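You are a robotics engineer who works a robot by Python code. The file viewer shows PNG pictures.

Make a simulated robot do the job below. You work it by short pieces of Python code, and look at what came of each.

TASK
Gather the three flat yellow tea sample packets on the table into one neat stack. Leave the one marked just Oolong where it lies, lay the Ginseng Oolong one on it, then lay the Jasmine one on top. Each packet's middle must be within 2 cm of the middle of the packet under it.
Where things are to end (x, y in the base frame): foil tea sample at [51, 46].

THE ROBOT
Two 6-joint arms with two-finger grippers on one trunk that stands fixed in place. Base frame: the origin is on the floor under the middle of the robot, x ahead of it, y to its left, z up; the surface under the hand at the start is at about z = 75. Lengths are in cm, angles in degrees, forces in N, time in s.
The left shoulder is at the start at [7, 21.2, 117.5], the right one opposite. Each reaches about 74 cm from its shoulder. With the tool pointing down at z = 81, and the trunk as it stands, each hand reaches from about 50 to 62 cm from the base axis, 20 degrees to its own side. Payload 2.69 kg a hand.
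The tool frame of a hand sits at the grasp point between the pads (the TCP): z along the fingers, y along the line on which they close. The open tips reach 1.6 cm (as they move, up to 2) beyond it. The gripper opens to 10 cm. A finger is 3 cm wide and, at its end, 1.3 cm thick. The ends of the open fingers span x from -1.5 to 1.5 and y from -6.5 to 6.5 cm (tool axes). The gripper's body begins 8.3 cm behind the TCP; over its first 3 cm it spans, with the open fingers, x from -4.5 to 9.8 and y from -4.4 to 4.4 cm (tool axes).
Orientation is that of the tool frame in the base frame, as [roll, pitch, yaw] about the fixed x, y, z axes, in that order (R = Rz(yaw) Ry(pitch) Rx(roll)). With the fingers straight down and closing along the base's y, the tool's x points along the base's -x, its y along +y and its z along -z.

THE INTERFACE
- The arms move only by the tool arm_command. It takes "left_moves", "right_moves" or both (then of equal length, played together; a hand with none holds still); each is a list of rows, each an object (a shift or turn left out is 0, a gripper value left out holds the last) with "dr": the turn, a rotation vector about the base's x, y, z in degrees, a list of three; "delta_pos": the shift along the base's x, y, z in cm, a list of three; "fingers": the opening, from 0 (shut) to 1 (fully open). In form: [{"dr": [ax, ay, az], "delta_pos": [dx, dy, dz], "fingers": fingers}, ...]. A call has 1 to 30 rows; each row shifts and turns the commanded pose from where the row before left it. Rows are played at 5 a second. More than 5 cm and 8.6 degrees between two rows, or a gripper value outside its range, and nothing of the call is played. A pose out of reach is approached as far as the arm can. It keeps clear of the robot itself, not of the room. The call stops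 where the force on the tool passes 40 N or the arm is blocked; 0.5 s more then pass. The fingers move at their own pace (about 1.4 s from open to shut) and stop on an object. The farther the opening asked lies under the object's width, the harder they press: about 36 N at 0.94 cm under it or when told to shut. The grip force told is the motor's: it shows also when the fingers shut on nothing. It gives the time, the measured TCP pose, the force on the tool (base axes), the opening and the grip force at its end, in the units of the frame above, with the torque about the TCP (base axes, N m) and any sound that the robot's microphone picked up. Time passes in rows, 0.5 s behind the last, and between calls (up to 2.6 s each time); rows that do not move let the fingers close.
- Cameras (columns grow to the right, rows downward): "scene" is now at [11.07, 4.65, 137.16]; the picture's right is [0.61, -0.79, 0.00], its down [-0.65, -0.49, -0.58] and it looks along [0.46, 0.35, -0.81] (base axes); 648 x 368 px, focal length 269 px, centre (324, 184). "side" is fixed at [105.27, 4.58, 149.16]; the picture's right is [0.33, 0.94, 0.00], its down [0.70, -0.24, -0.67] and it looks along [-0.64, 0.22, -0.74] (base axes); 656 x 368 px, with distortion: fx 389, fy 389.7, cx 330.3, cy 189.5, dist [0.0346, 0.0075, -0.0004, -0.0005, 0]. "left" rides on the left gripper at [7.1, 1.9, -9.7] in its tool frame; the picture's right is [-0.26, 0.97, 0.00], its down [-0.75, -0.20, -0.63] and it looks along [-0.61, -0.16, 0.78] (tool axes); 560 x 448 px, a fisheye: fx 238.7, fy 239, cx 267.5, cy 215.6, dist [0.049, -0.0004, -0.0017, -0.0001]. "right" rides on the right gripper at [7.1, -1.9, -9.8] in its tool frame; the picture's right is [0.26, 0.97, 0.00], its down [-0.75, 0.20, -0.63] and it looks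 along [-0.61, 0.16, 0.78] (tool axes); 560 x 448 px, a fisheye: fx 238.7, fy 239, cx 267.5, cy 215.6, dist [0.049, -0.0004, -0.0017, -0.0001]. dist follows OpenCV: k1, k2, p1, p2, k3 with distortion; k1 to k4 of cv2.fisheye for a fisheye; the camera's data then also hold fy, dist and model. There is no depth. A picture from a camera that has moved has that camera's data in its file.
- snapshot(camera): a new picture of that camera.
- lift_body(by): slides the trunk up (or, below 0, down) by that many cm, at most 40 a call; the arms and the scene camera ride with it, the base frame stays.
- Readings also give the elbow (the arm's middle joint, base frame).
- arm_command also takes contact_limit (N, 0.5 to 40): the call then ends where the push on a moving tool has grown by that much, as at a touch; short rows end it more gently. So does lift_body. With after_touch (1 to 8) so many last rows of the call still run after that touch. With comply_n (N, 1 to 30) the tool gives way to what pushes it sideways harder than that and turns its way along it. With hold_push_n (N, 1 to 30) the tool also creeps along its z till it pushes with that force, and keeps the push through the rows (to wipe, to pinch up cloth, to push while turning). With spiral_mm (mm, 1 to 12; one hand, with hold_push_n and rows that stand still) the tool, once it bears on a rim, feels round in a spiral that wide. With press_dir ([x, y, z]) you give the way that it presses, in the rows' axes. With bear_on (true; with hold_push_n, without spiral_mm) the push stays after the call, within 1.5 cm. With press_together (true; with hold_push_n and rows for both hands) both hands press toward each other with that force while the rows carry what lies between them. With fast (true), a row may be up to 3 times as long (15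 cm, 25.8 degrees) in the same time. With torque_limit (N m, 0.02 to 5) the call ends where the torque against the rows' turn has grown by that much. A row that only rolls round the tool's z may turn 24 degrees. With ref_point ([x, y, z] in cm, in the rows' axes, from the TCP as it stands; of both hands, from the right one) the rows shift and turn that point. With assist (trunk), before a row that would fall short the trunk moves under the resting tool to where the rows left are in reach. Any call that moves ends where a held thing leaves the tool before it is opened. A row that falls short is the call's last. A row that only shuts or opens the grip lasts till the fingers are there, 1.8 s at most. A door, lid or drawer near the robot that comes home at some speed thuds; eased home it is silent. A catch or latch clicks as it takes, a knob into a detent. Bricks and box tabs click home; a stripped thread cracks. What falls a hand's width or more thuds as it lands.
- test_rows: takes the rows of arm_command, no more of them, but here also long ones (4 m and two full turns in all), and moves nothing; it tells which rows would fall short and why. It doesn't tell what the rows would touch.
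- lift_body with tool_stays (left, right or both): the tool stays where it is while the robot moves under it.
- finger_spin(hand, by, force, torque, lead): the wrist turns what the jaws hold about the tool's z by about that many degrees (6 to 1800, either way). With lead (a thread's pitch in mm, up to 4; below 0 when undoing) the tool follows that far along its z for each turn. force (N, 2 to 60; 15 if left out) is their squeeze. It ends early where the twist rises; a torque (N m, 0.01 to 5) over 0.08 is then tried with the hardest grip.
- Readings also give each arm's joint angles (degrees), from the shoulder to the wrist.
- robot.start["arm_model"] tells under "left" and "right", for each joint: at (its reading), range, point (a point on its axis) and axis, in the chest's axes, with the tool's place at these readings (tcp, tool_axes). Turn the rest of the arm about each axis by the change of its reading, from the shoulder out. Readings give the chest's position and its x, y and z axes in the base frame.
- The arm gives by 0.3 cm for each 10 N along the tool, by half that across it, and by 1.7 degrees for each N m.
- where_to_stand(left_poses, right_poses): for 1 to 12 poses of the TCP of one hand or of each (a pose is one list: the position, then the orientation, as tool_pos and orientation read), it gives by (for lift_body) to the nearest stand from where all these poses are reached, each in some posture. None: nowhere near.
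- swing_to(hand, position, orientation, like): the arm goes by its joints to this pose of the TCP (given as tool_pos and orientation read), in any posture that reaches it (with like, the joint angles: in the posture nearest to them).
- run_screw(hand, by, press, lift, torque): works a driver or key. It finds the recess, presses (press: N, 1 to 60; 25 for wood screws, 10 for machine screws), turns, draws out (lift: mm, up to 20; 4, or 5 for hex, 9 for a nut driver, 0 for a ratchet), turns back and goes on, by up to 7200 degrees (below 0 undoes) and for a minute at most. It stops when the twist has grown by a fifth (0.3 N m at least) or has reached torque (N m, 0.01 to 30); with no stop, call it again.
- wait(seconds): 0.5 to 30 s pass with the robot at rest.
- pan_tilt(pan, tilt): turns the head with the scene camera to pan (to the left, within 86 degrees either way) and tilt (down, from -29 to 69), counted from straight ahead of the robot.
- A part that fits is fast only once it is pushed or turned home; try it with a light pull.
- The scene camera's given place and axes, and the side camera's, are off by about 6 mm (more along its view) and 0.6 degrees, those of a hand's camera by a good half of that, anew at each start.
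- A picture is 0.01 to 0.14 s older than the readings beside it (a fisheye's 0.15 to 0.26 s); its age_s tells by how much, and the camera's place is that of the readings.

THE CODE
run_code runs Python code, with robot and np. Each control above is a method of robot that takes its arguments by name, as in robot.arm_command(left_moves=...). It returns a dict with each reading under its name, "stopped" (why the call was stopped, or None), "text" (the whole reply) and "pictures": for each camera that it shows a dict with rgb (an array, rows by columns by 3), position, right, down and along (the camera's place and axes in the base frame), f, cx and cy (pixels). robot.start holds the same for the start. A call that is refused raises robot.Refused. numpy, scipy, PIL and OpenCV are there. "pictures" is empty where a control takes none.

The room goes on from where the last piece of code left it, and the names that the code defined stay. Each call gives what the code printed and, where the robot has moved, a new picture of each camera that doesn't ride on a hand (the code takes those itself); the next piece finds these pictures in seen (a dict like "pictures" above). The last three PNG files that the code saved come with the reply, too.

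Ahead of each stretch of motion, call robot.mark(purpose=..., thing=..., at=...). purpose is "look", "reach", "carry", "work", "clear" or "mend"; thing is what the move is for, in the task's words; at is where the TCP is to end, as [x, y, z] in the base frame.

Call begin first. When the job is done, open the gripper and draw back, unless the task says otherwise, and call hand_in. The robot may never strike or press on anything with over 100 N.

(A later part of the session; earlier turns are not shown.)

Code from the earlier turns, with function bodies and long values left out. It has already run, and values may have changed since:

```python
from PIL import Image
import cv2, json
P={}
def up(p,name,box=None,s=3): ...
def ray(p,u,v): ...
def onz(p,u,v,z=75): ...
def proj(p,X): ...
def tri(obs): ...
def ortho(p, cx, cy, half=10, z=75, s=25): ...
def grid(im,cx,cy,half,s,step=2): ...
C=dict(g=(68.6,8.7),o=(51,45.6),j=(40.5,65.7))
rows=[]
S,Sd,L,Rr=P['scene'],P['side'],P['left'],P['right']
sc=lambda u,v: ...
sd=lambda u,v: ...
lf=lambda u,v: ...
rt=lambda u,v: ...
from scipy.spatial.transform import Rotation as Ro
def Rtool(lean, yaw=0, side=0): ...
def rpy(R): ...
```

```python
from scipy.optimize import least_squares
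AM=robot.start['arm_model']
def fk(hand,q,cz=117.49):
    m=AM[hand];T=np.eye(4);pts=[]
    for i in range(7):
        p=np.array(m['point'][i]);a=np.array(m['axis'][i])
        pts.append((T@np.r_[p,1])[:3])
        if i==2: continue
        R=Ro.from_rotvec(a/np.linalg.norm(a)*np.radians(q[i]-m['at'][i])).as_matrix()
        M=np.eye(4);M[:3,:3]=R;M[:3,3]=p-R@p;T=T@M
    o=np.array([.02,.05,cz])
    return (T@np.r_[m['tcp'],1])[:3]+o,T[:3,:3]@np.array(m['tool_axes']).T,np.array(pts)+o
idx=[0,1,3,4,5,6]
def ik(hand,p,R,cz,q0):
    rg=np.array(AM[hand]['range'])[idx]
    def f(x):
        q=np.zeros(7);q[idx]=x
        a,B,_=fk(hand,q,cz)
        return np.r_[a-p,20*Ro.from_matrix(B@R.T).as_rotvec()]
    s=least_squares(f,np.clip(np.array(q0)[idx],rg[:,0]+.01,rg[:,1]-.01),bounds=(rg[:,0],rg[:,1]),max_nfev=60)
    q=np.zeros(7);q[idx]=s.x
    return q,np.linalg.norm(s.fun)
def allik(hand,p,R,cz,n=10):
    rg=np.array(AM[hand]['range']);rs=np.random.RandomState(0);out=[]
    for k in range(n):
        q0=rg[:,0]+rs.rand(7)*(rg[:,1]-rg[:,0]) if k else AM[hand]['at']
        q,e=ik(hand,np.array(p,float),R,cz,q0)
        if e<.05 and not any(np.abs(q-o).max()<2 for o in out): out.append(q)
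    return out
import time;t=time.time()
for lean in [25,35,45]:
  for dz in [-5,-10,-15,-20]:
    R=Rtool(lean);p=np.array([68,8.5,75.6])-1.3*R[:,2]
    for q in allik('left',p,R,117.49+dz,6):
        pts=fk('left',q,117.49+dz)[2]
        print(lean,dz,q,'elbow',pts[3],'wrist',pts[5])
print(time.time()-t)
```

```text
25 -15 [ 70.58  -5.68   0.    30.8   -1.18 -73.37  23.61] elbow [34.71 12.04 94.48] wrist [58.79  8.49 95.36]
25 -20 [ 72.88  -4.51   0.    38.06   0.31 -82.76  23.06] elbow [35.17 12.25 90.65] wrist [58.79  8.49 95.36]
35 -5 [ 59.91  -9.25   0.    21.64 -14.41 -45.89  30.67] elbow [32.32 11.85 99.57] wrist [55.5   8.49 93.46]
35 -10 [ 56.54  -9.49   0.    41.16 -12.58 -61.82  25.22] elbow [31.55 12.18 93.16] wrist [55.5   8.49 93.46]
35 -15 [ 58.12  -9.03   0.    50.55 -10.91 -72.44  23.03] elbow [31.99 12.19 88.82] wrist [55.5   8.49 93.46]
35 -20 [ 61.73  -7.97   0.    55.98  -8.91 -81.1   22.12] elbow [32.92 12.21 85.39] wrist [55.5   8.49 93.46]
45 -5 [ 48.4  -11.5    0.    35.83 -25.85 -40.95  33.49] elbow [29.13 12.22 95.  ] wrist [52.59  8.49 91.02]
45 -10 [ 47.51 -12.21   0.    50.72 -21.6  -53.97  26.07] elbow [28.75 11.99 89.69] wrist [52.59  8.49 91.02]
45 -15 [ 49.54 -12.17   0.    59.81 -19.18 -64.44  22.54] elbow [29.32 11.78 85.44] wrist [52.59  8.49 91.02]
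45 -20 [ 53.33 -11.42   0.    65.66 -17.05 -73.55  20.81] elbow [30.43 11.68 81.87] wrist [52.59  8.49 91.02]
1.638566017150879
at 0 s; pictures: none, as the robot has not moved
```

```python
def intool(p,pos,ori):
    R=Ro.from_euler('xyz',ori,degrees=True).as_matrix();q=dict(p)
    q['position']=R.T@(p['position']-np.array(pos))
    for k in['right','down','along']: q[k]=R.T@p[k]
    return q
st=robot.start
Lt=intool(L,st['left_tool_pos'],st['left_orientation']);Rt=intool(Rr,st['right_tool_pos'],st['right_orientation'])
for n,a,b in [('pad front',(455,457),(1108,320)),('pad rear',(468,675),(1117,447)),('far rear',(462,882),(1040,565)),('tip',(490,360),(1137,273))]:
    print(n,tri([(Lt,290+a[0]/6-.5,90+a[1]/6-.5),(Rt,80+b[0]/4-.5,120+b[1]/4-.5)]))
print('pivot',tri([(Lt,772/2-.5,669/2-.5),(Rt,748/2-.5,692/2-.5)]))
for lean in [25,30,35]:
  for dz in [-8,-12,-16]:
    for n,(x,y,yw) in dict(g=(68,8.5,0),o=(50.7,45.7,2.5),j=(40.3,65.9,0)).items():
      R=Rtool(lean,yw);p=np.array([x,y,75.6])-1.3*R[:,2]
      for q in allik('left',p,R,117.49+dz,8):
        pts=fk('left',q,117.49+dz)[2]
        print(lean,dz,n,q,'elbow',pts[3],'wrist',pts[5])
```

```text
pad front (array([-0.1 ,  6.02,  2.69]), [0.1772473655118214, 0.17724736551182055])
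pad rear (array([ 0.07,  4.91, -0.85]), [0.17174962332194807, 0.171749623321949])
far rear (array([-2.24,  4.88, -0.92]), [0.12892689412628416, 0.12892689412628283])
tip (array([0.25, 6.88, 3.96]), [0.19386880158890532, 0.19386880158890413])
pivot (array([ 0.3 ,  3.6 , -7.12]), [0.11893333536735842, 0.11893333536735996])
25 -8 o [  18.96   53.86    0.     68.02 -124.5    70.11  169.86] elbow [17.72 43.82 94.7 ] wrist [41.5  45.29 95.36]
25 -8 o [ 17.09  42.28   0.    90.58  39.71 -81.98   7.85] elbow [17.85 40.01 90.18] wrist [41.5  45.29 95.36]
25 -8 j [ 25.67  65.87   0.     8.96 -93.94  64.51 107.14] elbow [ 18.54  46.54 100.86] wrist [31.09 65.9  95.36]
25 -8 j [ 15.01  65.93   0.    51.08  76.5  -65.92 -33.95] elbow [15.07 47.09 99.14] wrist [31.09 65.89 95.36]
25 -12 g [ 72.01  -6.07   0.    20.58  -1.15 -64.48  24.45] elbow [34.8  11.65 98.11] wrist [58.79  8.49 95.36]
25 -12 o [ 18.38  46.89   0.    95.7   43.96 -86.87  11.78] elbow [18.1  41.59 87.99] wrist [41.5  45.29 95.36]
25 -12 j [ 19.62  70.73   0.    22.18 -92.1   68.43 117.19] elbow [15.98 47.81 97.96] wrist [31.09 65.9  95.36]
25 -12 j [ 11.7   71.53   0.    58.83  80.32 -68.13 -28.14] elbow [13.49 48.26 97.31] wrist [31.09 65.89 95.36]
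25 -16 g [ 70.77  -5.49   0.    32.83  -0.98 -75.57  23.44] elbow [34.77 12.1  93.58] wrist [58.79  8.49 95.36]
25 -16 o [ 20.43  51.75   0.    99.49  48.87 -91.    15.48] elbow [18.52 43.09 86.16] wrist [41.5  45.29 95.36]
25 -16 j [ 17.96  75.29   0.    28.13 -90.68  72.1  122.42] elbow [14.9  48.58 95.82] wrist [31.09 65.9  95.36]
25 -16 j [ 10.18  77.13   0.    63.32  84.54 -70.19 -24.48] elbow [12.6  49.07 95.82] wrist [31.09 65.89 95.36]
30 -8 g [ 64.5   -7.97   0.    23.47  -7.73 -56.06  26.73] elbow [33.41 11.83 98.59] wrist [57.1   8.49 94.48]
30 -8 o [  14.87   54.67    0.     71.45 -122.51   63.58  170.87] elbow [16.01 44.27 94.35] wrist [39.81 45.22 94.48]
30 -8 o [ 13.08  42.81   0.    94.    39.17 -75.78   9.23] elbow [15.99 40.41 89.69] wrist [39.81 45.22 94.48]
30 -8 j [ 17.92  65.69   0.    16.54 -84.19  61.52 107.44] elbow [16.08 46.92 99.45] wrist [29.4  65.9  94.48]
30 -8 j [  9.33  67.51   0.    55.34  82.99 -59.4  -34.27] elbow [13.01 47.62 99.19] wrist [29.4  65.89 94.48]
30 -12 g [ 62.58  -7.79   0.    37.27  -7.2  -67.95  24.32] elbow [33.11 12.18 93.76] wrist [57.1   8.49 94.48]
30 -12 o [ 14.12  47.81   0.    99.29  43.32 -80.38  13.48] elbow [16.18 42.13 87.61] wrist [39.81 45.22 94.48]
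30 -12 j [ 12.99  70.81   0.    27.13 -82.74  63.98 116.21] elbow [13.95 48.09 97.11] wrist [29.4  65.9  94.48]
30 -12 j [  5.67  73.56   0.    62.58  86.81 -60.45 -28.51] elbow [11.51 48.73 97.71] wrist [29.4  65.89 94.48]
30 -16 g [ 63.9   -7.19   0.    44.44  -6.04 -76.25  23.21] elbow [33.45 12.28 90.37] wrist [57.1   8.49 94.48]
30 -16 o [ 15.86  53.23   0.   103.29  48.28 -84.1   17.51] elbow [16.53 43.79 85.93] wrist [39.81 45.22 94.48]
30 -16 j [ 10.8   75.76   0.    32.8  -80.93  66.7  121.58] elbow [12.88 48.89 95.22] wrist [29.4  65.9  94.48]
30 -16 j [  3.34  79.82   0.    66.91  91.59 -61.35 -24.94] elbow [10.64 49.51 96.61] wrist [29.4  65.89 94.48]
35 -8 g [ 56.85  -9.49   0.    35.52 -13.24 -56.62  26.71] elbow [31.62 12.14 95.29] wrist [55.5   8.49 93.46]
35 -8 o [  11.04   55.16    0.     74.15 -120.94   56.68  171.37] elbow [14.42 44.57 94.02] wrist [38.21 45.15 93.46]
35 -8 o [  9.34  42.96   0.    96.57  38.04 -69.2   10.3 ] elbow [14.23 40.62 89.24] wrist [38.21 45.15 93.46]
35 -8 j [ 12.6   65.04   0.    20.72 -75.25  58.17 104.97] elbow [14.32 47.   98.44] wrist [27.8  65.9  93.46]
35 -8 j [  4.76  68.62   0.    57.89  89.48 -52.96 -36.42] elbow [11.4  47.95 99.31] wrist [27.8  65.89 93.46]
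35 -12 g [ 56.85  -9.38   0.    45.54 -11.93 -66.38  24.14] elbow [31.64 12.19 91.29] wrist [55.5   8.49 93.46]
35 -12 o [ 10.08  48.3    0.   102.06  41.91 -73.58  14.88] elbow [14.36 42.47 87.23] wrist [38.21 45.15 93.46]
35 -12 j [  7.54  70.43   0.    30.75 -73.87  59.4  113.63] elbow [12.24 48.2  96.38] wrist [27.8  65.9  93.46]
35 -12 j [  0.57  75.07   0.    65.03  93.21 -52.92 -30.51] elbow [ 9.93 49.04 98.13] wrist [27.8  65.89 93.46]
35 -16 g [ 58.71  -8.86   0.    51.89 -10.54 -74.3   22.77] elbow [32.14 12.19 88.07] wrist [55.5   8.49 93.46]
35 -16 o [ 11.45  54.23   0.   106.33  46.72 -76.94  19.31] elbow [14.64 44.29 85.69] wrist [38.21 45.15 93.46]
35 -16 j [  4.59  75.78   0.    36.57 -71.66  61.12 119.25] elbow [11.1  49.05 94.71] wrist [27.8  65.9  93.46]
35 -16 j [ -2.63  81.96   0.    69.34  98.56 -52.72 -27.05] elbow [ 9.11 49.76 97.38] wrist [27.8  65.89 93.46]
at 0 s; pictures: none, as the robot has not moved
```

```python
def pose(x,y,lean,yw=0,z=75.6):
    R=Rtool(lean,yw);return np.array([x,y,z])-1.3*R[:,2],R
for n,(x,y,yw) in dict(g=(68,8.5,0),g2=(66,8.5,0),g3=(64,8.5,0),o=(50.7,45.7,2.5),j=(40.3,65.9,0)).items():
    out=[]
    for lean in [10,20,25,30,35,40,45]:
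        p,R=pose(x,y,lean,yw)
        out.append((lean,robot.where_to_stand(left_poses=[list(p)+list(rpy(R))])['text']))
    print(n,out)
p,R=pose(68,8.5,30)
r=robot.test_rows(left_moves=[dict(delta_pos=list(p-np.array(st['left_tool_pos'])),dr=[0,-30,0])]);print(r['text'])
```

```text
g [(10, 'by: None'), (20, 'by: None'), (25, 'by: None'), (30, 'by: None'), (35, 'by: None'), (40, 'by: None'), (45, 'by: -10.0')]
g2 [(10, 'by: None'), (20, 'by: None'), (25, 'by: None'), (30, 'by: None'), (35, 'by: None'), (40, 'by: None'), (45, 'by: None')]
g3 [(10, 'by: None'), (20, 'by: None'), (25, 'by: None'), (30, 'by: None'), (35, 'by: None'), (40, 'by: None'), (45, 'by: None')]
o [(10, 'by: -20.0'), (20, 'by: -20.0'), (25, 'by: -20.0'), (30, 'by: -10.0'), (35, 'by: -10.0'), (40, 'by: -10.0'), (45, 'by: -10.0')]
j [(10, 'by: None'), (20, 'by: None'), (25, 'by: -20.0'), (30, 'by: -20.0'), (35, 'by: -20.0'), (40, 'by: -20.0'), (45, 'by: -20.0')]
left hand would fall short: row 1 (row 1: joint 4, 6 at its end (1 is at the shoulder); short by 18.5 cm and 11.0 degrees; no clear posture reaches the last pose from here; with assist the robot looks for a place from which the rows are in reach)
at 0 s; pictures: scene, side
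```

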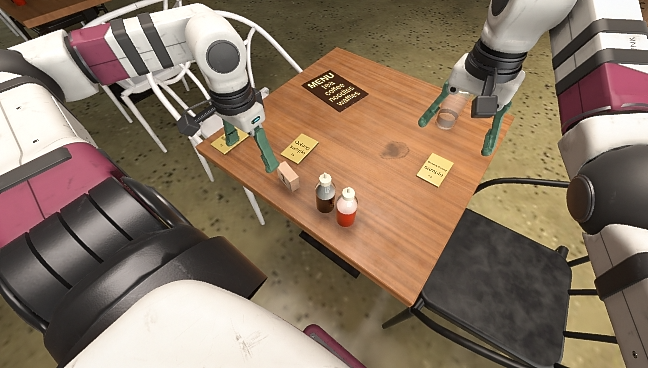

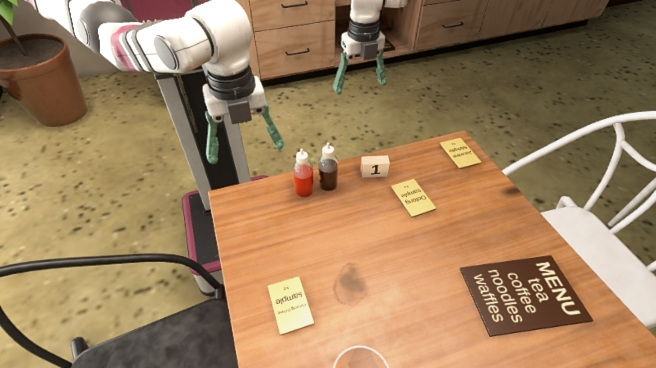

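```python
for n,(x,y,yw) in dict(g=(68,-8.5,0),g2=(66,-8.5,0)).items():
    out=[]
    for lean in [10,20,25,30,35,40,45]:
        p,R=pose(x,y,lean,yw)
        out.append((lean,robot.where_to_stand(right_poses=[list(p)+list(rpy(R))])['text']))
    print(n,out)
for tgt in [(48,-20,104.4),(45,-22,104.4),(40,-28,104),(46,-16,104.4)]:
    d=np.array(tgt)-np.array(st['right_tool_pos'])
    r=robot.test_rows(right_moves=[dict(delta_pos=list(d/8))]*8);print(tgt,r['text'])
    q=np.array(st['right_joint angles'])
    for k in range(1,9):
        q,e=ik('right',np.array(st['right_tool_pos'])+d*k/8,Rtool(0),117.49,q)
        if k%2==0: print('  ',q,round(e,2),fk('right',q)[2][3])
```

```text
g [(10, 'by: None'), (20, 'by: None'), (25, 'by: None'), (30, 'by: -20.0'), (35, 'by: -20.0'), (40, 'by: -20.0'), (45, 'by: -30.0')]
g2 [(10, 'by: None'), (20, 'by: None'), (25, 'by: -20.0'), (30, 'by: -20.0'), (35, 'by: -20.0'), (40, 'by: -30.0'), (45, 'by: -30.0')]
(48, -20, 104.4) right hand would fall short: row 1, 2, 3, 4, 5, 6, 7, 8 (row 1: joint 4, 5 at its end (1 is at the shoulder); short by 2.3 cm and 0.0 degrees; no clear posture reaches the last pose from here; it does with the tool turned by [21.0, -21.0, 0.0] degrees about the base axes; with assist the robot looks for a place from which the rows are in reach)
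   [  89.21   -0.5     0.     27.16 -162.1   115.   -155.2 ] 3.17 [ 36.34 -11.6  118.98]
   [  92.45    6.73    0.     15.22 -162.25  115.   -164.7 ] 6.14 [ 37.04 -14.46 121.63]
   [  94.31   14.28    0.      6.   -163.98  115.   -172.  ] 8.26 [ 37.33 -17.76 123.7 ]
   [  92.34   21.87    0.      4.24 -164.    115.   -172.  ] 10.34 [ 37.43 -21.7  123.83]
(45, -22, 104.4) right hand would fall short: row 1, 2, 3, 4, 5, 6, 7, 8 (row 1: joint 4, 5 at its end (1 is at the shoulder); short by 2.7 cm and 0.0 degrees; no clear posture reaches the last pose from here; it does with the tool turned by [21.0, -21.0, 0.0] degrees about the base axes; with assist the robot looks for a place from which the rows are in reach)
   [  90.31   -0.31    0.     24.59 -161.94  115.   -155.73] 3.92 [ 36.32 -11.52 119.54]
   [  95.22    7.29    0.      8.84 -162.8   115.   -166.53] 7.45 [ 36.86 -14.3  123.1 ]
   [  95.29   15.43    0.      2.   -164.    115.   -172.  ] 10.11 [ 37.26 -18.15 124.37]
   [  91.85   23.91    0.      2.   -164.    115.   -172.  ] 12.86 [ 37.36 -22.76 123.87]
(40, -28, 104) right hand would fall short: row 1, 2, 3, 4, 5, 6, 7, 8 (row 1: joint 4, 5 at its end (1 is at the shoulder); short by 3.7 cm and 0.0 degrees; no clear posture reaches the last pose from here; it does with the tool turned by [11.0, -11.0, 0.0] degrees about the base axes; with assist the robot looks for a place from which the rows are in reach)
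   [  92.38    0.66    0.     19.14 -161.9   115.   -157.65] 5.37 [ 36.34 -11.65 120.69]
   [  96.87    9.93    0.      2.   -163.95  115.   -170.92] 9.78 [ 36.88 -15.29 124.33]
   [  91.99   19.82    0.      2.   -164.    115.   -172.  ] 13.85 [ 37.52 -20.78 123.35]
   [  87.26   31.2     0.      2.   -164.    115.   -172.  ] 17.49 [ 36.9  -26.91 122.64]
(46, -16, 104.4) right hand would fall short: row 1, 2, 3, 4, 5, 6, 7, 8 (row 1: joint 4, 5 at its end (1 is at the shoulder); short by 2.0 cm and 0.0 degrees; no clear posture reaches the last pose from here; it does with the tool turned by [21.0, -21.0, 0.0] degrees about the base axes; with assist the robot looks for a place from which the rows are in reach)
   [  89.59   -1.8     0.     27.19 -162.13  115.   -153.85] 3.16 [ 36.12 -10.95 118.98]
   [  93.66    3.95    0.     14.47 -162.15  115.   -161.9 ] 6.32 [ 36.66 -12.97 121.82]
   [  97.21   10.46    0.      2.   -163.76  113.85 -171.27] 8.73 [ 36.88 -15.49 124.58]
   [  94.51   16.83    0.      2.   -164.    115.   -172.  ] 10.97 [ 37.35 -18.95 124.19]
at 0 s; pictures: scene, side
```

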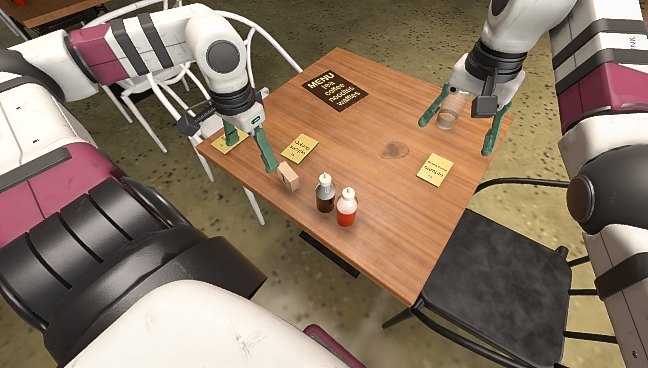

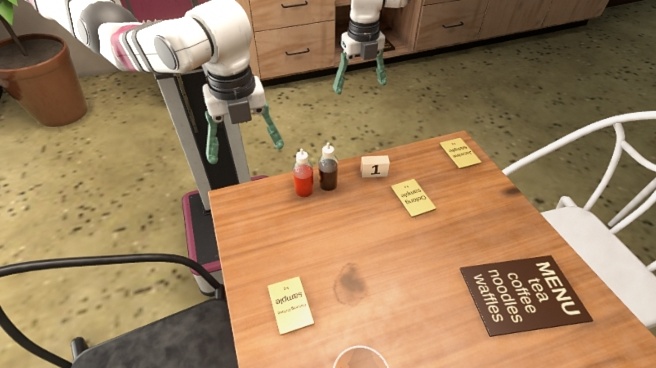

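```python
def rows_from(poses,p0,R0,fingers=None):
    rows=[];p,R=np.array(p0,float),R0
    for k,(a,B) in enumerate(poses):
        r=dict(delta_pos=[float(v) for v in a-p],dr=[float(v) for v in Ro.from_matrix(B@R.T).as_rotvec(degrees=True)])
        if fingers is not None: r['fingers']=float(fingers[k] if np.ndim(fingers) else fingers)
        rows.append(r);p,R=a,B
    return rows
def ease(n): 
    t=np.arange(1,n+1)/n; return (1-np.cos(np.pi*t))/2
qr0=np.array(AM['right']['at']);qr1=np.array([85,26,0,35,-158,104,-149.])
a0,B0,_=fk('right',qr0)
ps=[fk('right',qr0+(qr1-qr0)*s)[:2] for s in ease(10)]
rowsR=rows_from(ps,a0,B0)
print([ (round(np.linalg.norm(r['delta_pos']),1),round(np.linalg.norm(r['dr']),1)) for r in rowsR]);print(ps[-1][0],rpy(ps[-1][1]),fk('right',qr1)[2][3:6])
print(robot.test_rows(right_moves=rowsR)['text'])
def fore_end(hand,q,cz):
    m=AM[hand];T=np.eye(4)
    for i in [0,1,3]:
        p=np.array(m['point'][i]);a=np.array(m['axis'][i])
        R=Ro.from_rotvec(a/np.linalg.norm(a)*np.radians(q[i]-m['at'][i])).as_matrix()
        M=np.eye(4);M[:3,:3]=R;M[:3,3]=p-R@p;T=T@M
    p=np.array(m['point'][4]);a=np.array(m['axis'][4]);e=p+a*((np.array(m['point'][5])-p)@a)
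    return (T@np.r_[e,1])[:3]+[0,0,cz]
ql0=np.array(AM['left']['at'])
pg,Rg=pose(68.3,8.5,30)
for dz in [-8,-10,-12]:
    q,e=ik('left',pg,Rg,117.49+dz,[64,-8,0,25,-8,-56,26]);print(dz,q,e,fk('left',q,117.49+dz)[2][3:6].round(1).tolist(),fore_end('left',q,117.49+dz))
for off in [(-3,0,16),(-3,0,20),(-3,0,24)]:
    p1=pg+off
    q1,e=ik('left',p1,Rg,117.49,[64,-8,0,25,-8,-56,26]);print(off,q1,e)
    a0=fk('left',ql0)[0]
    for s in np.linspace(0,1,11):
        a,B,pts=fk('left',ql0+(q1-ql0)*s)
        u=(p1-a0)/np.linalg.norm(p1-a0)
        print('  ',a,B[:,2],round(np.linalg.norm(np.cross(a-a0,u)),1))
```

```text
[(np.float64(0.7), np.float64(0.8)), (np.float64(2.1), np.float64(2.4)), (np.float64(3.3), np.float64(3.7)), (np.float64(4.2), np.float64(4.7)), (np.float64(4.7), np.float64(5.2)), (np.float64(4.7), np.float64(5.1)), (np.float64(4.3), np.float64(4.6)), (np.float64(3.4), np.float64(3.7)), (np.float64(2.2), np.float64(2.3)), (np.float64(0.8), np.float64(0.8))]
[ 64.7  -18.81 111.15] [170.14  14.03 150.12] [[ 37.45 -24.82 120.71]
 [ 45.26 -25.54 122.39]
 [ 58.72 -19.41 130.75]]
every row is in reach
-8 [ 67.5   -7.64   0.    17.26  -6.82 -52.62  27.43] 1.9992003058876878e-10 [[33.9, 11.6, 99.9], [40.5, 9.3, 95.9], [57.4, 8.5, 94.5]] [55.11  3.39 93.17]
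-10 [ 64.44  -7.65   0.    28.59  -7.02 -61.04  25.62] 2.967632344883592e-11 [[33.5, 12.0, 96.6], [40.5, 9.4, 93.7], [57.4, 8.5, 94.5]] [55.25  3.31 93.25]
-12 [ 63.85  -7.5    0.    34.72  -6.7  -66.57  24.59] 2.6001184649820643e-13 [[33.4, 12.1, 94.3], [40.6, 9.4, 92.1], [57.4, 8.5, 94.5]] [55.33  3.26 93.3 ]
(-3, 0, 16) [ 56.68  -9.82   0.    58.94  -9.72 -84.05  21.27] 3.43765563356362e-12
   [30.52 38.35 97.63] [ 0.  0. -1.] 0.0
   [ 38.9   31.67 100.16] [ 0.32 -0.38 -0.87] 3.7
   [ 46.48  27.67 106.57] [ 0.59 -0.62 -0.52] 11.2
   [ 52.59  27.54 114.13] [ 0.76 -0.64 -0.1 ] 20.0
   [ 57.41  30.75 119.8 ] [ 0.86 -0.45  0.25] 27.5
   [ 61.6   35.21 121.41] [ 0.9  -0.15  0.41] 32.0
   [ 65.62  38.1  118.4 ] [0.93 0.15 0.33] 32.8
   [ 69.14  36.98 111.91] [0.94 0.32 0.07] 30.0
   [ 71.04  30.83 104.08] [ 0.9   0.32 -0.28] 23.4
   [69.84 20.53 97.17] [ 0.76  0.18 -0.62] 13.1
   [64.65  8.5  92.73] [ 0.5   0.   -0.87] 0.0
(-3, 0, 20) [ 60.2   -8.79   0.    62.26  -8.04 -90.57  21.12] 1.5588628875967398e-10
   [30.52 38.35 97.63] [ 0.  0. -1.] 0.0
   [ 39.12  31.4  100.52] [ 0.33 -0.39 -0.86] 3.1
   [ 46.73  27.25 107.55] [ 0.6  -0.63 -0.5 ] 10.6
   [ 52.65  27.17 115.81] [ 0.77 -0.64 -0.05] 19.6
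   [ 57.19  30.61 122.07] [ 0.85 -0.44  0.3 ] 27.6
   [ 61.18  35.35 124.05] [ 0.88 -0.12  0.45] 32.3
   [ 65.18  38.41 121.26] [0.91 0.19 0.36] 33.3
   [ 68.85  37.25 114.95] [0.93 0.35 0.09] 30.3
   [ 70.93  30.92 107.39] [ 0.9   0.34 -0.28] 23.5
   [ 69.85  20.47 100.82] [ 0.76  0.18 -0.62] 13.1
   [64.65  8.5  96.73] [ 0.5   0.   -0.87] 0.0
(-3, 0, 24) [ 64.46  -7.39   0.    64.03  -5.95 -96.27  21.42] 2.8539326347451835e-14
   [30.52 38.35 97.63] [ 0.  0. -1.] 0.0
   [ 39.38  31.2  100.91] [ 0.34 -0.39 -0.85] 2.5
   [ 47.03  26.96 108.58] [ 0.61 -0.63 -0.47] 9.8
   [ 52.78  26.99 117.53] [ 0.77 -0.63 -0.02] 19.2
   [ 57.04  30.68 124.34] [ 0.84 -0.42  0.35] 27.5
   [ 60.84  35.69 126.65] [ 0.87 -0.09  0.49] 32.7
   [ 64.85  38.86 124.05] [0.89 0.22 0.39] 33.7
   [ 68.7   37.59 117.93] [0.92 0.38 0.1 ] 30.6
   [ 70.95  31.01 110.66] [ 0.9   0.35 -0.27] 23.6
   [ 69.92  20.37 104.47] [ 0.77  0.18 -0.62] 13.0
   [ 64.65   8.5  100.73] [ 0.5   0.   -0.87] 0.0
at 0 s; pictures: scene, side
```

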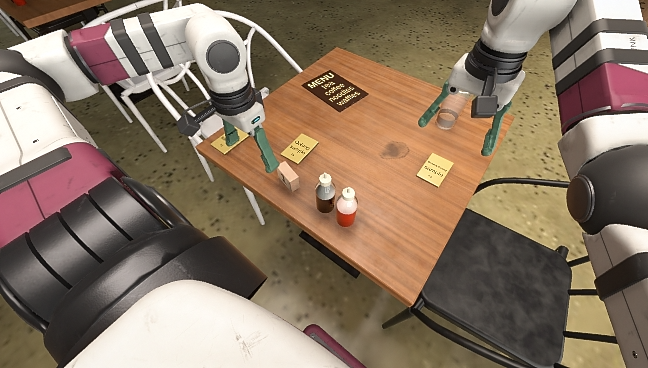

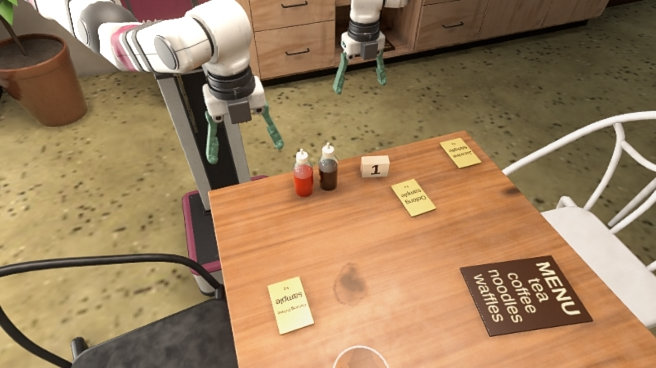

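```python
def segd(a,b,c,d):
    t=np.linspace(0,1,15)[:,None];A=a+(b-a)*t;B=c+(d-c)*t
    return np.linalg.norm(A[:,None]-B[None],axis=2).min()
OBS=[(np.array([40.2,20.1,75]),np.array([40.2,20.1,87.2]),2.8),(np.array([40.1,26.4,75]),np.array([40.1,26.4,87.2]),2.8),(np.array([90.5,14.6,75]),np.array([90.5,14.6,88]),4.5)]
def caps(hand,q,cz):
    a,B,pts=fk(hand,q,cz);fe=fore_end(hand,q,cz)
    T=lambda v:a+B@np.array(v)
    return [(pts[1],pts[3],7),(pts[3],pts[4],6),(pts[4],fe,5.5),(fe,pts[5],5),(pts[5],T([0,0,-11]),5),(T([0,0,-13]),T([8,2,-11]),2.5),(T([0,3.5,-8]),T([0,5.7,.5]),1.5),(T([0,-3.5,-8]),T([0,-5.7,.5]),1.5)]
def clear(q,cz):
    return min(segd(a,b,c,d)-r-s for a,b,r in caps('left',q,cz) for c,d,s in OBS)
p1=pg+[-2,0,17]
q1,e=ik('left',p1,Rg,117.49,[64,-8,0,25,-8,-56,26])
N=28;ss=np.linspace(0,1,N+1)
def qpath(x,ss):
    Q=ql0+np.outer(ss,q1-ql0);c=x.reshape(3,6)
    for k in range(3): Q[:,idx]+=np.outer(np.sin((k+1)*np.pi*ss),c[k])
    return Q
rgL=np.array(AM['left']['range'])
def cost(x):
    Q=qpath(x,np.linspace(0,1,15));F=[fk('left',q) for q in Q];r=[]
    for k in range(len(Q)-1):
        r+=list((F[k+1][0]-F[k][0])/2.0)+list(Ro.from_matrix(F[k+1][1]@F[k][1].T).as_rotvec(degrees=True)/8.6)+list((Q[k+1]-Q[k])/np.array([5,5,5,6,12,12,15]))
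        r.append(max(0,99-(F[k][0][0]-50).clip(0)*.4-F[k][0][2])*(k>0))
    return np.array(r)
s=least_squares(cost,np.zeros(18),max_nfev=30);xs=s.x
Q=qpath(xs,ss);F=[fk('left',q) for q in Q]
for k in range(0,N+1,2):
    print(Q[k].round(0),F[k][0].round(1),F[k][1][:,2],round(clear(Q[k],117.49),1))
rowsL=rows_from([f[:2] for f in F[1:]],F[0][0],F[0][1])
print([round(float(np.linalg.norm(r['dr'])),1) for r in rowsL])
```

```text
[   1.   91.    0.  112.  -89.   90. -158.] [30.5 38.3 97.6] [ 0.  0. -1.] 10.8
[   4.   84.    0.  104.  -82.   87. -144.] [33.8 35.6 98. ] [ 0.07 -0.26 -0.96] 8.9
[   7.   76.    0.   97.  -75.   84. -130.] [37.3 33.1 98.8] [ 0.16 -0.5  -0.85] 10.0
[   8.   68.    0.   91.  -69.   79. -117.] [40.8 30.9 99.5] [ 0.26 -0.68 -0.68] 6.7
[   9.   58.    0.   85.  -64.   72. -103.] [44.3 29.  99.5] [ 0.38 -0.8  -0.47] 5.3
[ 10.  48.   0.  81. -61.  63. -90.] [48.1 27.2 99. ] [ 0.52 -0.82 -0.25] 7.0
[ 11.  37.   0.  78. -59.  52. -78.] [52.2 25.6 98.1] [ 0.67 -0.74 -0.06] 6.7
[ 13.  25.   0.  76. -58.  38. -68.] [56.4 24.1 97.2] [ 0.81 -0.58  0.07] 1.0
[ 16.  15.   0.  74. -56.  22. -58.] [60.5 22.8 96.6] [ 0.92 -0.36  0.12] -5.8
[ 21.   5.   0.  72. -53.   4. -48.] [64.  21.5 96. ] [ 0.99 -0.14  0.07] -5.5
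[ 27.  -2.   0.  70. -49. -14. -37.] [66.6 19.7 95.2] [ 1.    0.03 -0.07] -2.3
[ 34.  -7.   0.  67. -42. -32. -25.] [68.2 17.4 94.1] [ 0.95  0.12 -0.27] 2.3
[ 43.  -9.   0.  63. -32. -50. -11.] [68.6 14.6 93.2] [ 0.86  0.13 -0.5 ] 5.1
[ 51.  -9.   0.  59. -21. -67.   5.] [67.8 11.6 92.9] [ 0.71  0.08 -0.7 ] 8.1
[ 60.  -9.   0.  55.  -8. -83.  22.] [65.7  8.5 93.7] [ 0.5   0.   -0.87] 10.8
[12.8, 12.8, 12.8, 12.8, 12.8, 12.8, 12.9, 12.9, 13.0, 13.0, 12.9, 12.8, 12.8, 12.7, 12.6, 12.5, 12.5, 12.5, 12.5, 12.5, 12.6, 12.6, 12.7, 12.7, 12.6, 12.4, 12.1, 11.7]
at 0 s; pictures: none, as the robot has not moved
```

```python
def ptseg(p,a,b):
    t=np.clip((p-a)@(b-a)/((b-a)@(b-a)),0,1);return np.linalg.norm(a+t*(b-a)-p)
def clrs(q,cz):
    cs=caps('left',q,cz)
    return [min(ptseg(p,a,b)-r-s for a,b,r in cs) for c,d,s in OBS[:2] for p in (d,)]
def cost(x):
    Q=qpath(x,np.linspace(0,1,15));F=[fk('left',q) for q in Q];r=[]
    for k in range(len(Q)-1):
        r+=list((F[k+1][0]-F[k][0])/2.0)+list(Ro.from_matrix(F[k+1][1]@F[k][1].T).as_rotvec(degrees=True)/8.6)+list((Q[k+1]-Q[k])/np.array([5,5,5,6,12,12,15]))
        r+=[max(0,9-c) for c in clrs(Q[k],117.49)]
        r.append(max(0,-9-Q[k][1]))
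    return np.array(r)
s=least_squares(cost,np.zeros(18),max_nfev=25);xs=s.x
N=28
t=np.linspace(0,1,N+1);w=np.minimum(1,np.minimum(np.arange(1,N+1),np.arange(N,0,-1))/2.5);ss=np.r_[0,np.cumsum(w)/w.sum()]
Q=qpath(xs,ss);F=[fk('left',q) for q in Q]
for k in range(0,N+1,2):
    print(Q[k].round(0),F[k][0].round(1),F[k][1][:,2],round(clear(Q[k],117.49),1))
rowsL=rows_from([f[:2] for f in F[1:]],F[0][0],F[0][1])
print([round(float(np.linalg.norm(r['dr'])),1) for r in rowsL])
qr1=np.array([85,30,0,35,-158,104,-149.])
a0,B0,_=fk('right',qr0)
ps=[fk('right',qr0+(qr1-qr0)*s)[:2] for s in ease(14)]
rowsR=rows_from(ps,a0,B0);rowsR+=[dict(delta_pos=[0,0,0])]*(N-len(rowsR))
print(robot.test_rows(left_moves=rowsL,right_moves=rowsR)['text'])
def jac(q):
    a,B,_=fk('left',q);J=[]
    for i in idx:
        d=q.copy();d[i]+=.01;b,D,_=fk('left',d);J.append(np.r_[(b-a)/30,Ro.from_matrix(D@B.T).as_rotvec()]/np.radians(.01))
    return np.array(J).T
print([round(float(np.linalg.det(jac(q))),2) for q in Q])
```

```text
[   1.   91.    0.  112.  -89.   90. -158.] [30.5 38.3 97.6] [ 0.  0. -1.] 10.8
[   5.   86.    0.  106.  -85.   89. -149.] [33.6 36.8 98.3] [ 0.07 -0.16 -0.98] 9.3
[  11.   77.    0.   95.  -79.   86. -135.] [ 38.8  34.7 100.2] [ 0.19 -0.41 -0.89] 11.4
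[  18.   70.    0.   85.  -74.   84. -121.] [ 43.9  33.3 102.5] [ 0.31 -0.6  -0.74] 10.1
[  24.   62.    0.   75.  -70.   80. -105.] [ 49.1  32.4 104.9] [ 0.43 -0.72 -0.55] 11.5
[ 30.  55.   0.  65. -68.  73. -90.] [ 54.8  31.6 107.2] [ 0.55 -0.76 -0.35] 16.4
[ 37.  47.   0.  57. -65.  62. -75.] [ 61.2  30.6 109.6] [ 0.68 -0.72 -0.14] 16.3
[ 43.  38.   0.  50. -63.  46. -62.] [ 67.7  29.4 112.1] [ 0.82 -0.58  0.05] 11.6
[ 50.  28.   0.  45. -59.  26. -51.] [ 73.4  28.  113.8] [ 0.92 -0.34  0.17] 8.0
[ 55.  18.   0.  42. -53.   2. -41.] [ 77.1  26.1 113.5] [ 0.99 -0.07  0.14] 7.3
[ 59.   9.   0.  42. -45. -21. -31.] [ 78.   23.3 110.4] [ 0.99  0.15 -0.04] 8.2
[ 62.   1.   0.  43. -36. -43. -19.] [ 76.3  19.7 105.5] [ 0.92  0.24 -0.31] 9.6
[ 62.  -4.   0.  47. -26. -60.  -5.] [ 72.9  15.5 100.3] [ 0.79  0.21 -0.58] 10.7
[ 61.  -7.   0.  52. -15. -75.  12.] [68.6 11.2 95.8] [ 0.62  0.09 -0.78] 10.8
[ 60.  -9.   0.  55.  -8. -83.  22.] [65.7  8.5 93.7] [ 0.5   0.   -0.87] 10.8
[5.6, 11.0, 13.6, 13.4, 13.3, 13.1, 13.0, 12.9, 12.9, 12.9, 12.9, 13.0, 13.2, 13.4, 13.6, 13.8, 14.0, 14.1, 14.2, 14.2, 14.2, 14.1, 14.0, 13.8, 13.6, 13.3, 10.3, 5.0]
every row is in reach
[-0.18, -0.2, -0.25, -0.32, -0.39, -0.47, -0.54, -0.61, -0.68, -0.73, -0.77, -0.79, -0.78, -0.74, -0.68, -0.57, -0.43, -0.27, -0.1, 0.08, 0.24, 0.38, 0.5, 0.6, 0.68, 0.74, 0.78, 0.81, 0.82]
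at 0 s; pictures: scene, side
```

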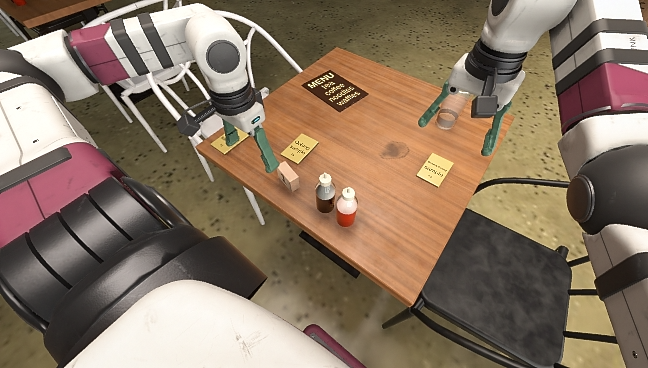

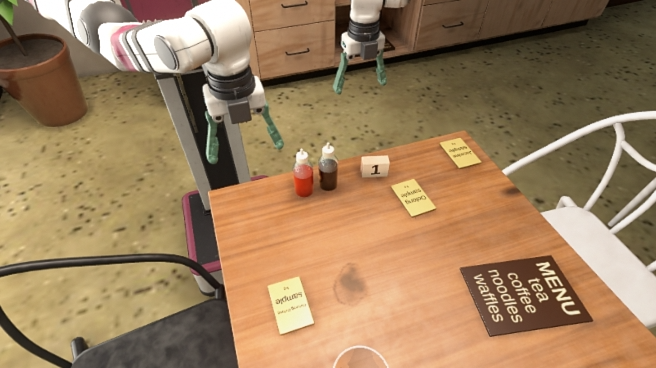

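```python
robot.mark(purpose='reach',thing='Ginseng Oolong tea sample packet',at=[float(v) for v in pg])
r=robot.arm_command(left_moves=rowsL,right_moves=rowsR,fast=True)
print(r['text'])
H1=robot.snapshot(camera='left')['pictures']['left']
up(H1,'l.png',None,2)
Image.fromarray(grid(ortho(H1,68.6,8.7,9,75.4,40),68.6,8.7,9,40,1)).save('o.png')
```

```text
time_s: 6.2
left_tool_pos: [65.58, 8.49, 93.82]
left_orientation: [179.9, 29.8, -179.9]
left_ft_force: [0.4, 1.1, -0.2]
left_wrist_torque: [-0.02, -0.02, -0.02]
left_grip_width: 10.0
left_grasp_force: 0.1
left_joint angles: [60.1, -8.5, 0.0, 55.2, -8.1, -83.7, 22.1]
left_elbow: [32.61, 11.75, 104.82]
right_tool_pos: [64.94, -22.6, 112.34]
right_orientation: [169.7, 15.2, 146.1]
right_ft_force: [-0.6, -0.6, 0.3]
right_wrist_torque: [0.04, -0.06, 0.0]
right_grip_width: 10.01
right_grasp_force: 0.0
right_joint angles: [85.2, 30.1, 0.0, 34.5, -158.0, 103.6, -149.1]
right_elbow: [36.93, -26.77, 121.64]
left joints allow a turn about the tool's z of: [190.0, -150.0]
right joints allow a turn about the tool's z of: [320.0, -20.0]
trunk travel left (down, up): [-73.3, 20.7]
chest position: [0.04, 0.01, 117.49]
chest axes: [[1.0, 0.0, -0.0003], [0.0, 1.0, 0.0001], [0.0003, -0.0001, 1.0]]
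head pan, tilt: [37.4, 54.4]
at 6 s; pictures: scene, side, l.png, o.png
```

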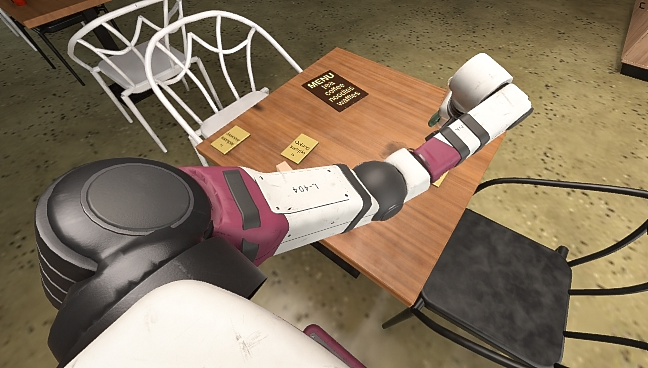

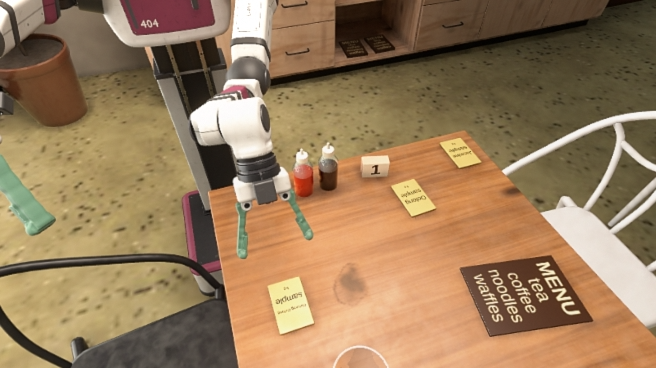

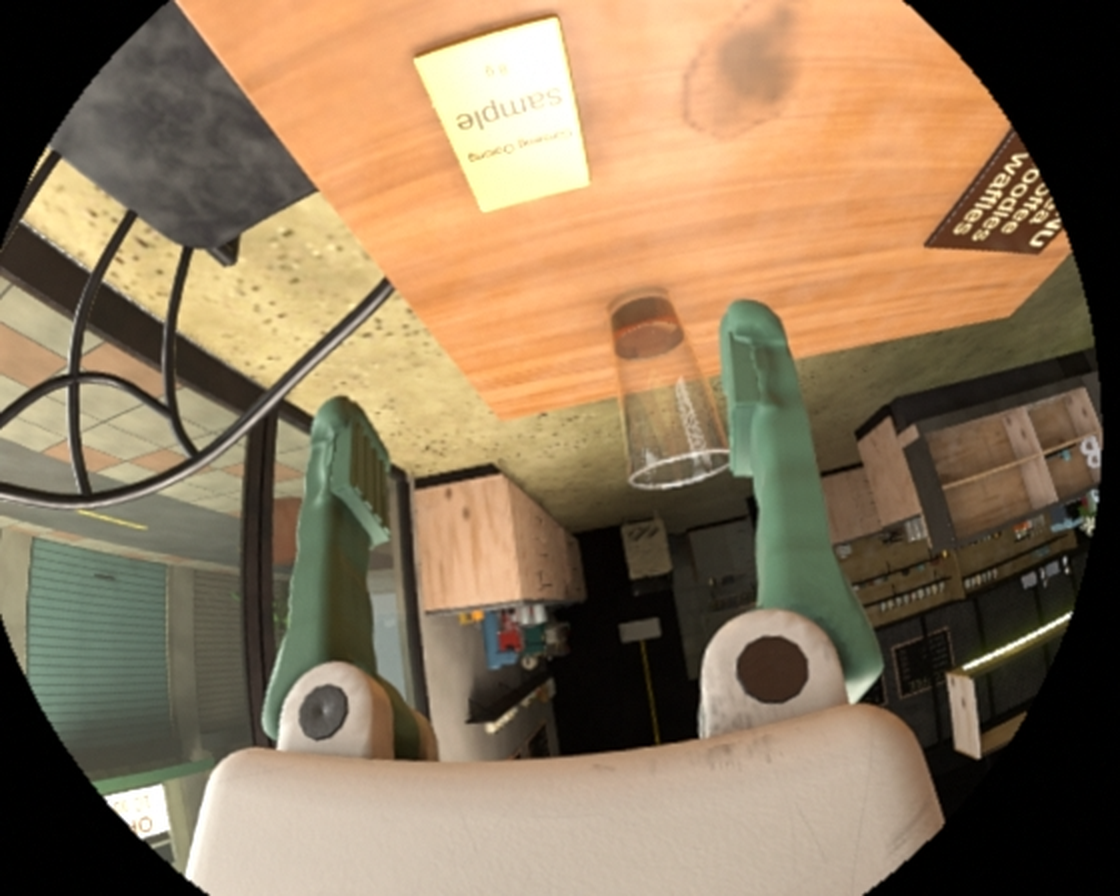

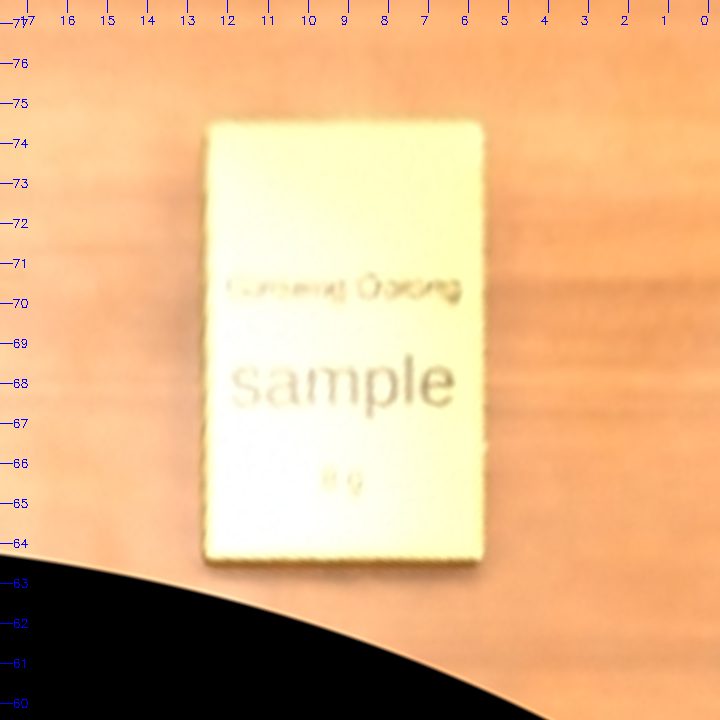

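```python
qn=np.array(r['left_joint angles'])
for dz in [-9,-10,-11]:
    qg,e=ik('left',pg,Rg,117.49+dz,qn)
    print(dz,clear(qn,117.49+dz),clear(qg,117.49+dz),qg)
# finger symmetry in left camera
def onx(p,u,v,x):
    d=ray(p,u,v);return p['position']+d*(x-p['position'][0])/d[0]
for n,a,b,x in [('pivot',(772,669),(323,712),1.3),('tip',(745,300),(338,396),.3),('padrear',(736,404),(333,487),1.5),('padfar',(734,474),(388,538),-1.5)]:
    print(n,onx(Lt,a[0]/2-.5,a[1]/2-.5,x),onx(Lt,b[0]/2-.5,b[1]/2-.5,x))
up(H1,'a.png',(140,140,420,290),5)
up(seen['side'],'b.png',(170,20,370,270),5)
```

```text
-9 4.122166447135455 4.226672224749556 [ 65.36  -7.67   0.    24.22  -7.06 -57.56  26.34]
-10 3.5374514846854614 3.621769250780024 [ 64.44  -7.65   0.    28.59  -7.02 -61.04  25.62]
-11 3.004237799686968 3.117400594779002 [ 64.    -7.59   0.    31.95  -6.89 -63.97  25.05]
pivot [ 1.3   3.36 -7.59] [ 1.3  -2.8  -7.62]
tip [0.3  6.8  3.43] [ 0.3  -6.91  3.32]
padrear [ 1.5   4.31 -2.8 ] [ 1.5  -4.02 -2.85]
padfar [-1.5   4.64 -1.76] [-1.5  -4.45 -1.82]
at 6 s; pictures: a.png, b.png
```

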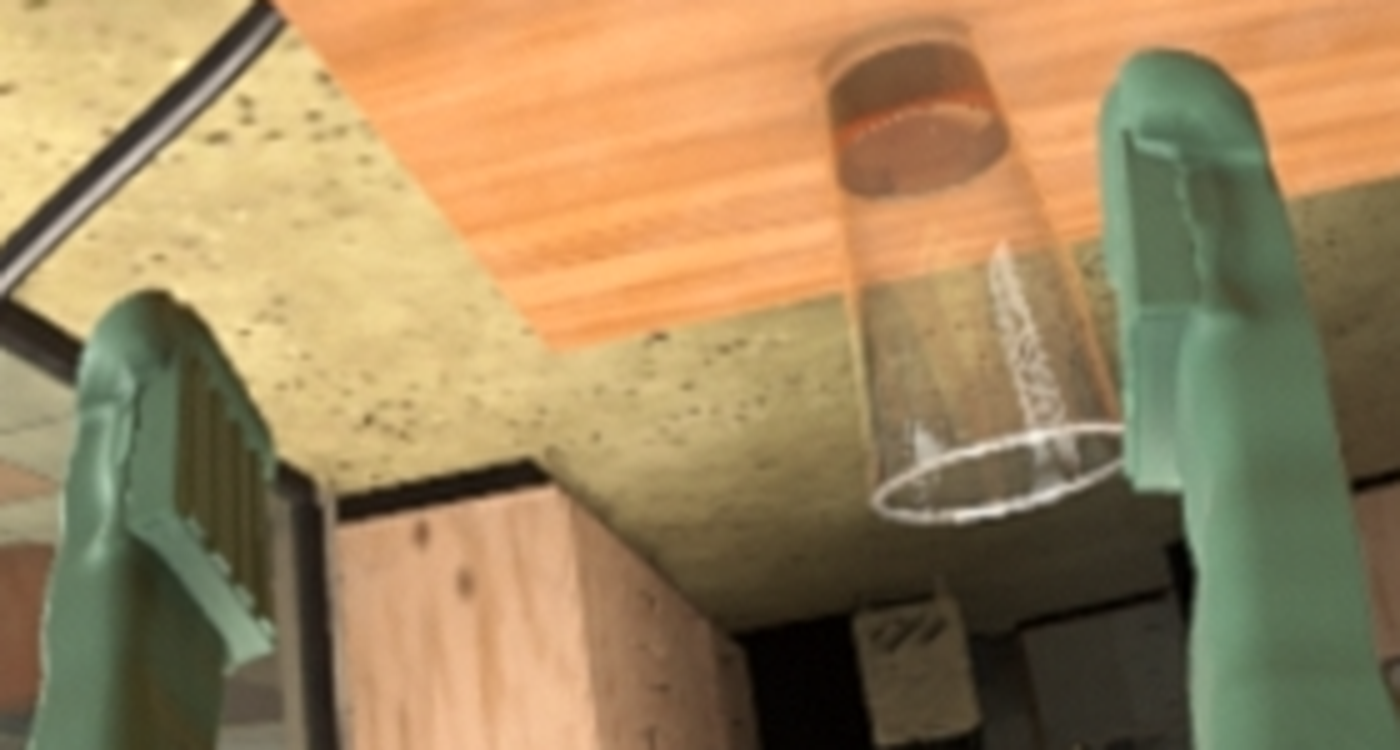

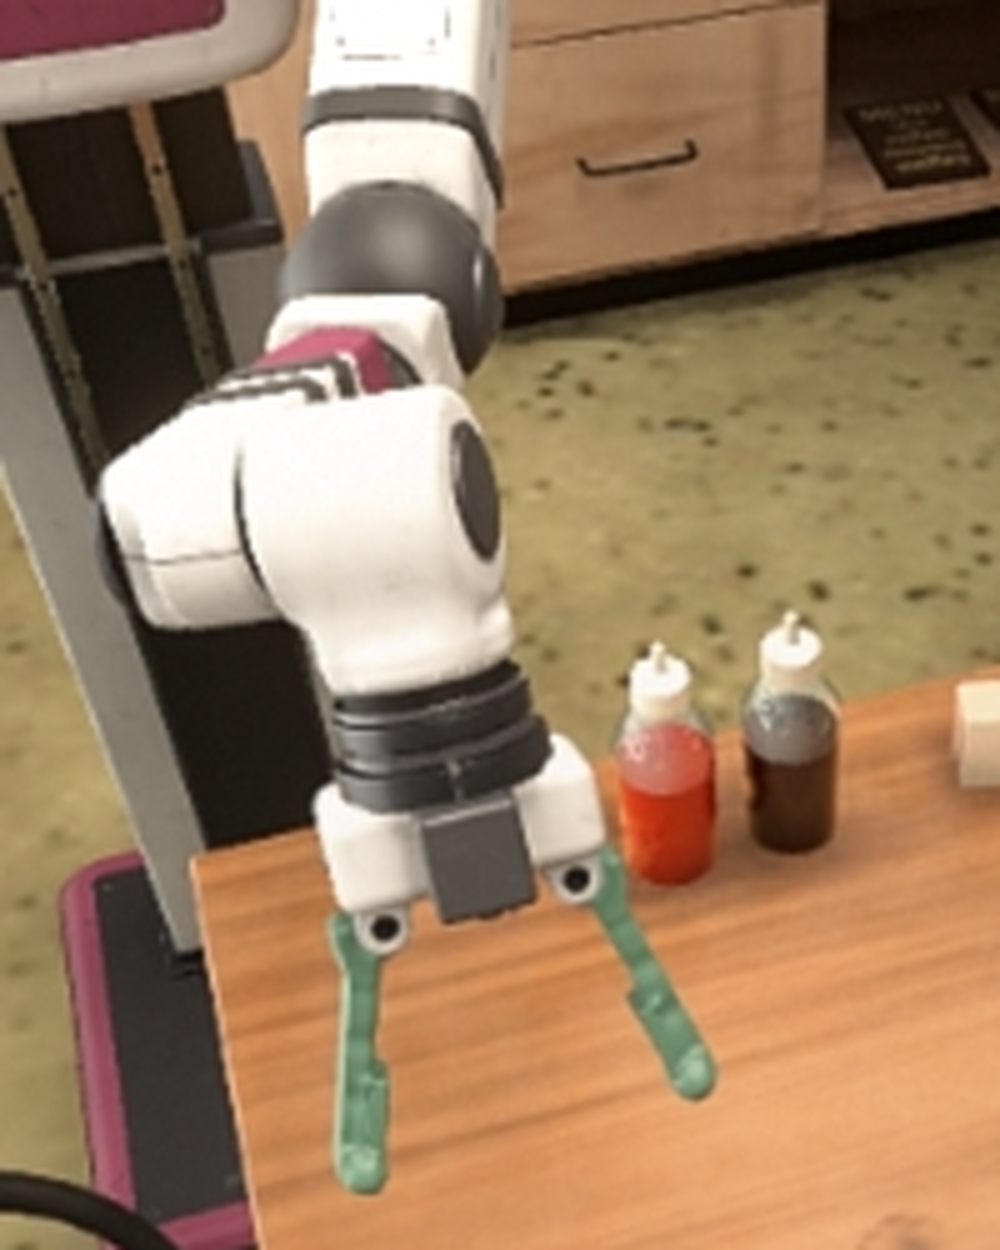

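```python
def cur(r): return np.array(r['left_tool_pos']),Ro.from_euler('xyz',r['left_orientation'],degrees=True).as_matrix()
def brief(r): print({k:r[k] for k in ['stopped','time_s','left_tool_pos','left_orientation','left_ft_force','left_wrist_torque','left_grip_width','left_grasp_force','left_joint angles','left_elbow','chest position']})
r=robot.lift_body(by=-10);brief(r)
p,R=cur(r)
tgt=np.array([68.3,8.75,78.3])
rows=rows_from([(p+(tgt-p)*s,R) for s in ease(4)],p,R,.84)
t=robot.test_rows(left_moves=rows+[dict(delta_pos=[0,0,-2])]);print(t['text'])
if r['stopped'] is None and 'every row' in t['text']:
    r=robot.arm_command(left_moves=rows);brief(r)
H2=robot.snapshot(camera='left')['pictures']['left']
up(H2,'l.png',None,2)
```

```text
{'stopped': None, 'time_s': 7.9, 'left_tool_pos': [65.67, 8.67, 83.88], 'left_orientation': [179.9, 29.9, 180.0], 'left_ft_force': [0.4, -0.2, -0.2], 'left_wrist_torque': [0.02, 0.03, 0.01], 'left_grip_width': 10.0, 'left_grasp_force': 0.2, 'left_joint angles': [60.2, -8.5, 0.0, 55.3, -8.0, -83.8, 21.9], 'left_elbow': [32.35, 12.49, 94.74], 'chest position': [-0.05, -0.0, 107.47]}
every row is in reach
{'stopped': None, 'time_s': 9.2, 'left_tool_pos': [68.25, 8.53, 78.41], 'left_orientation': [-179.9, 29.9, -179.8], 'left_ft_force': [0.7, -1.2, -0.6], 'left_wrist_torque': [-0.02, -0.03, 0.01], 'left_grip_width': 8.41, 'left_grasp_force': 0.0, 'left_joint angles': [67.0, -6.8, 0.0, 27.5, -5.5, -62.4, 25.4], 'left_elbow': [34.22, 11.92, 97.59], 'chest position': [-0.01, -0.03, 107.38]}
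at 9 s; pictures: scene, side, l.png
```

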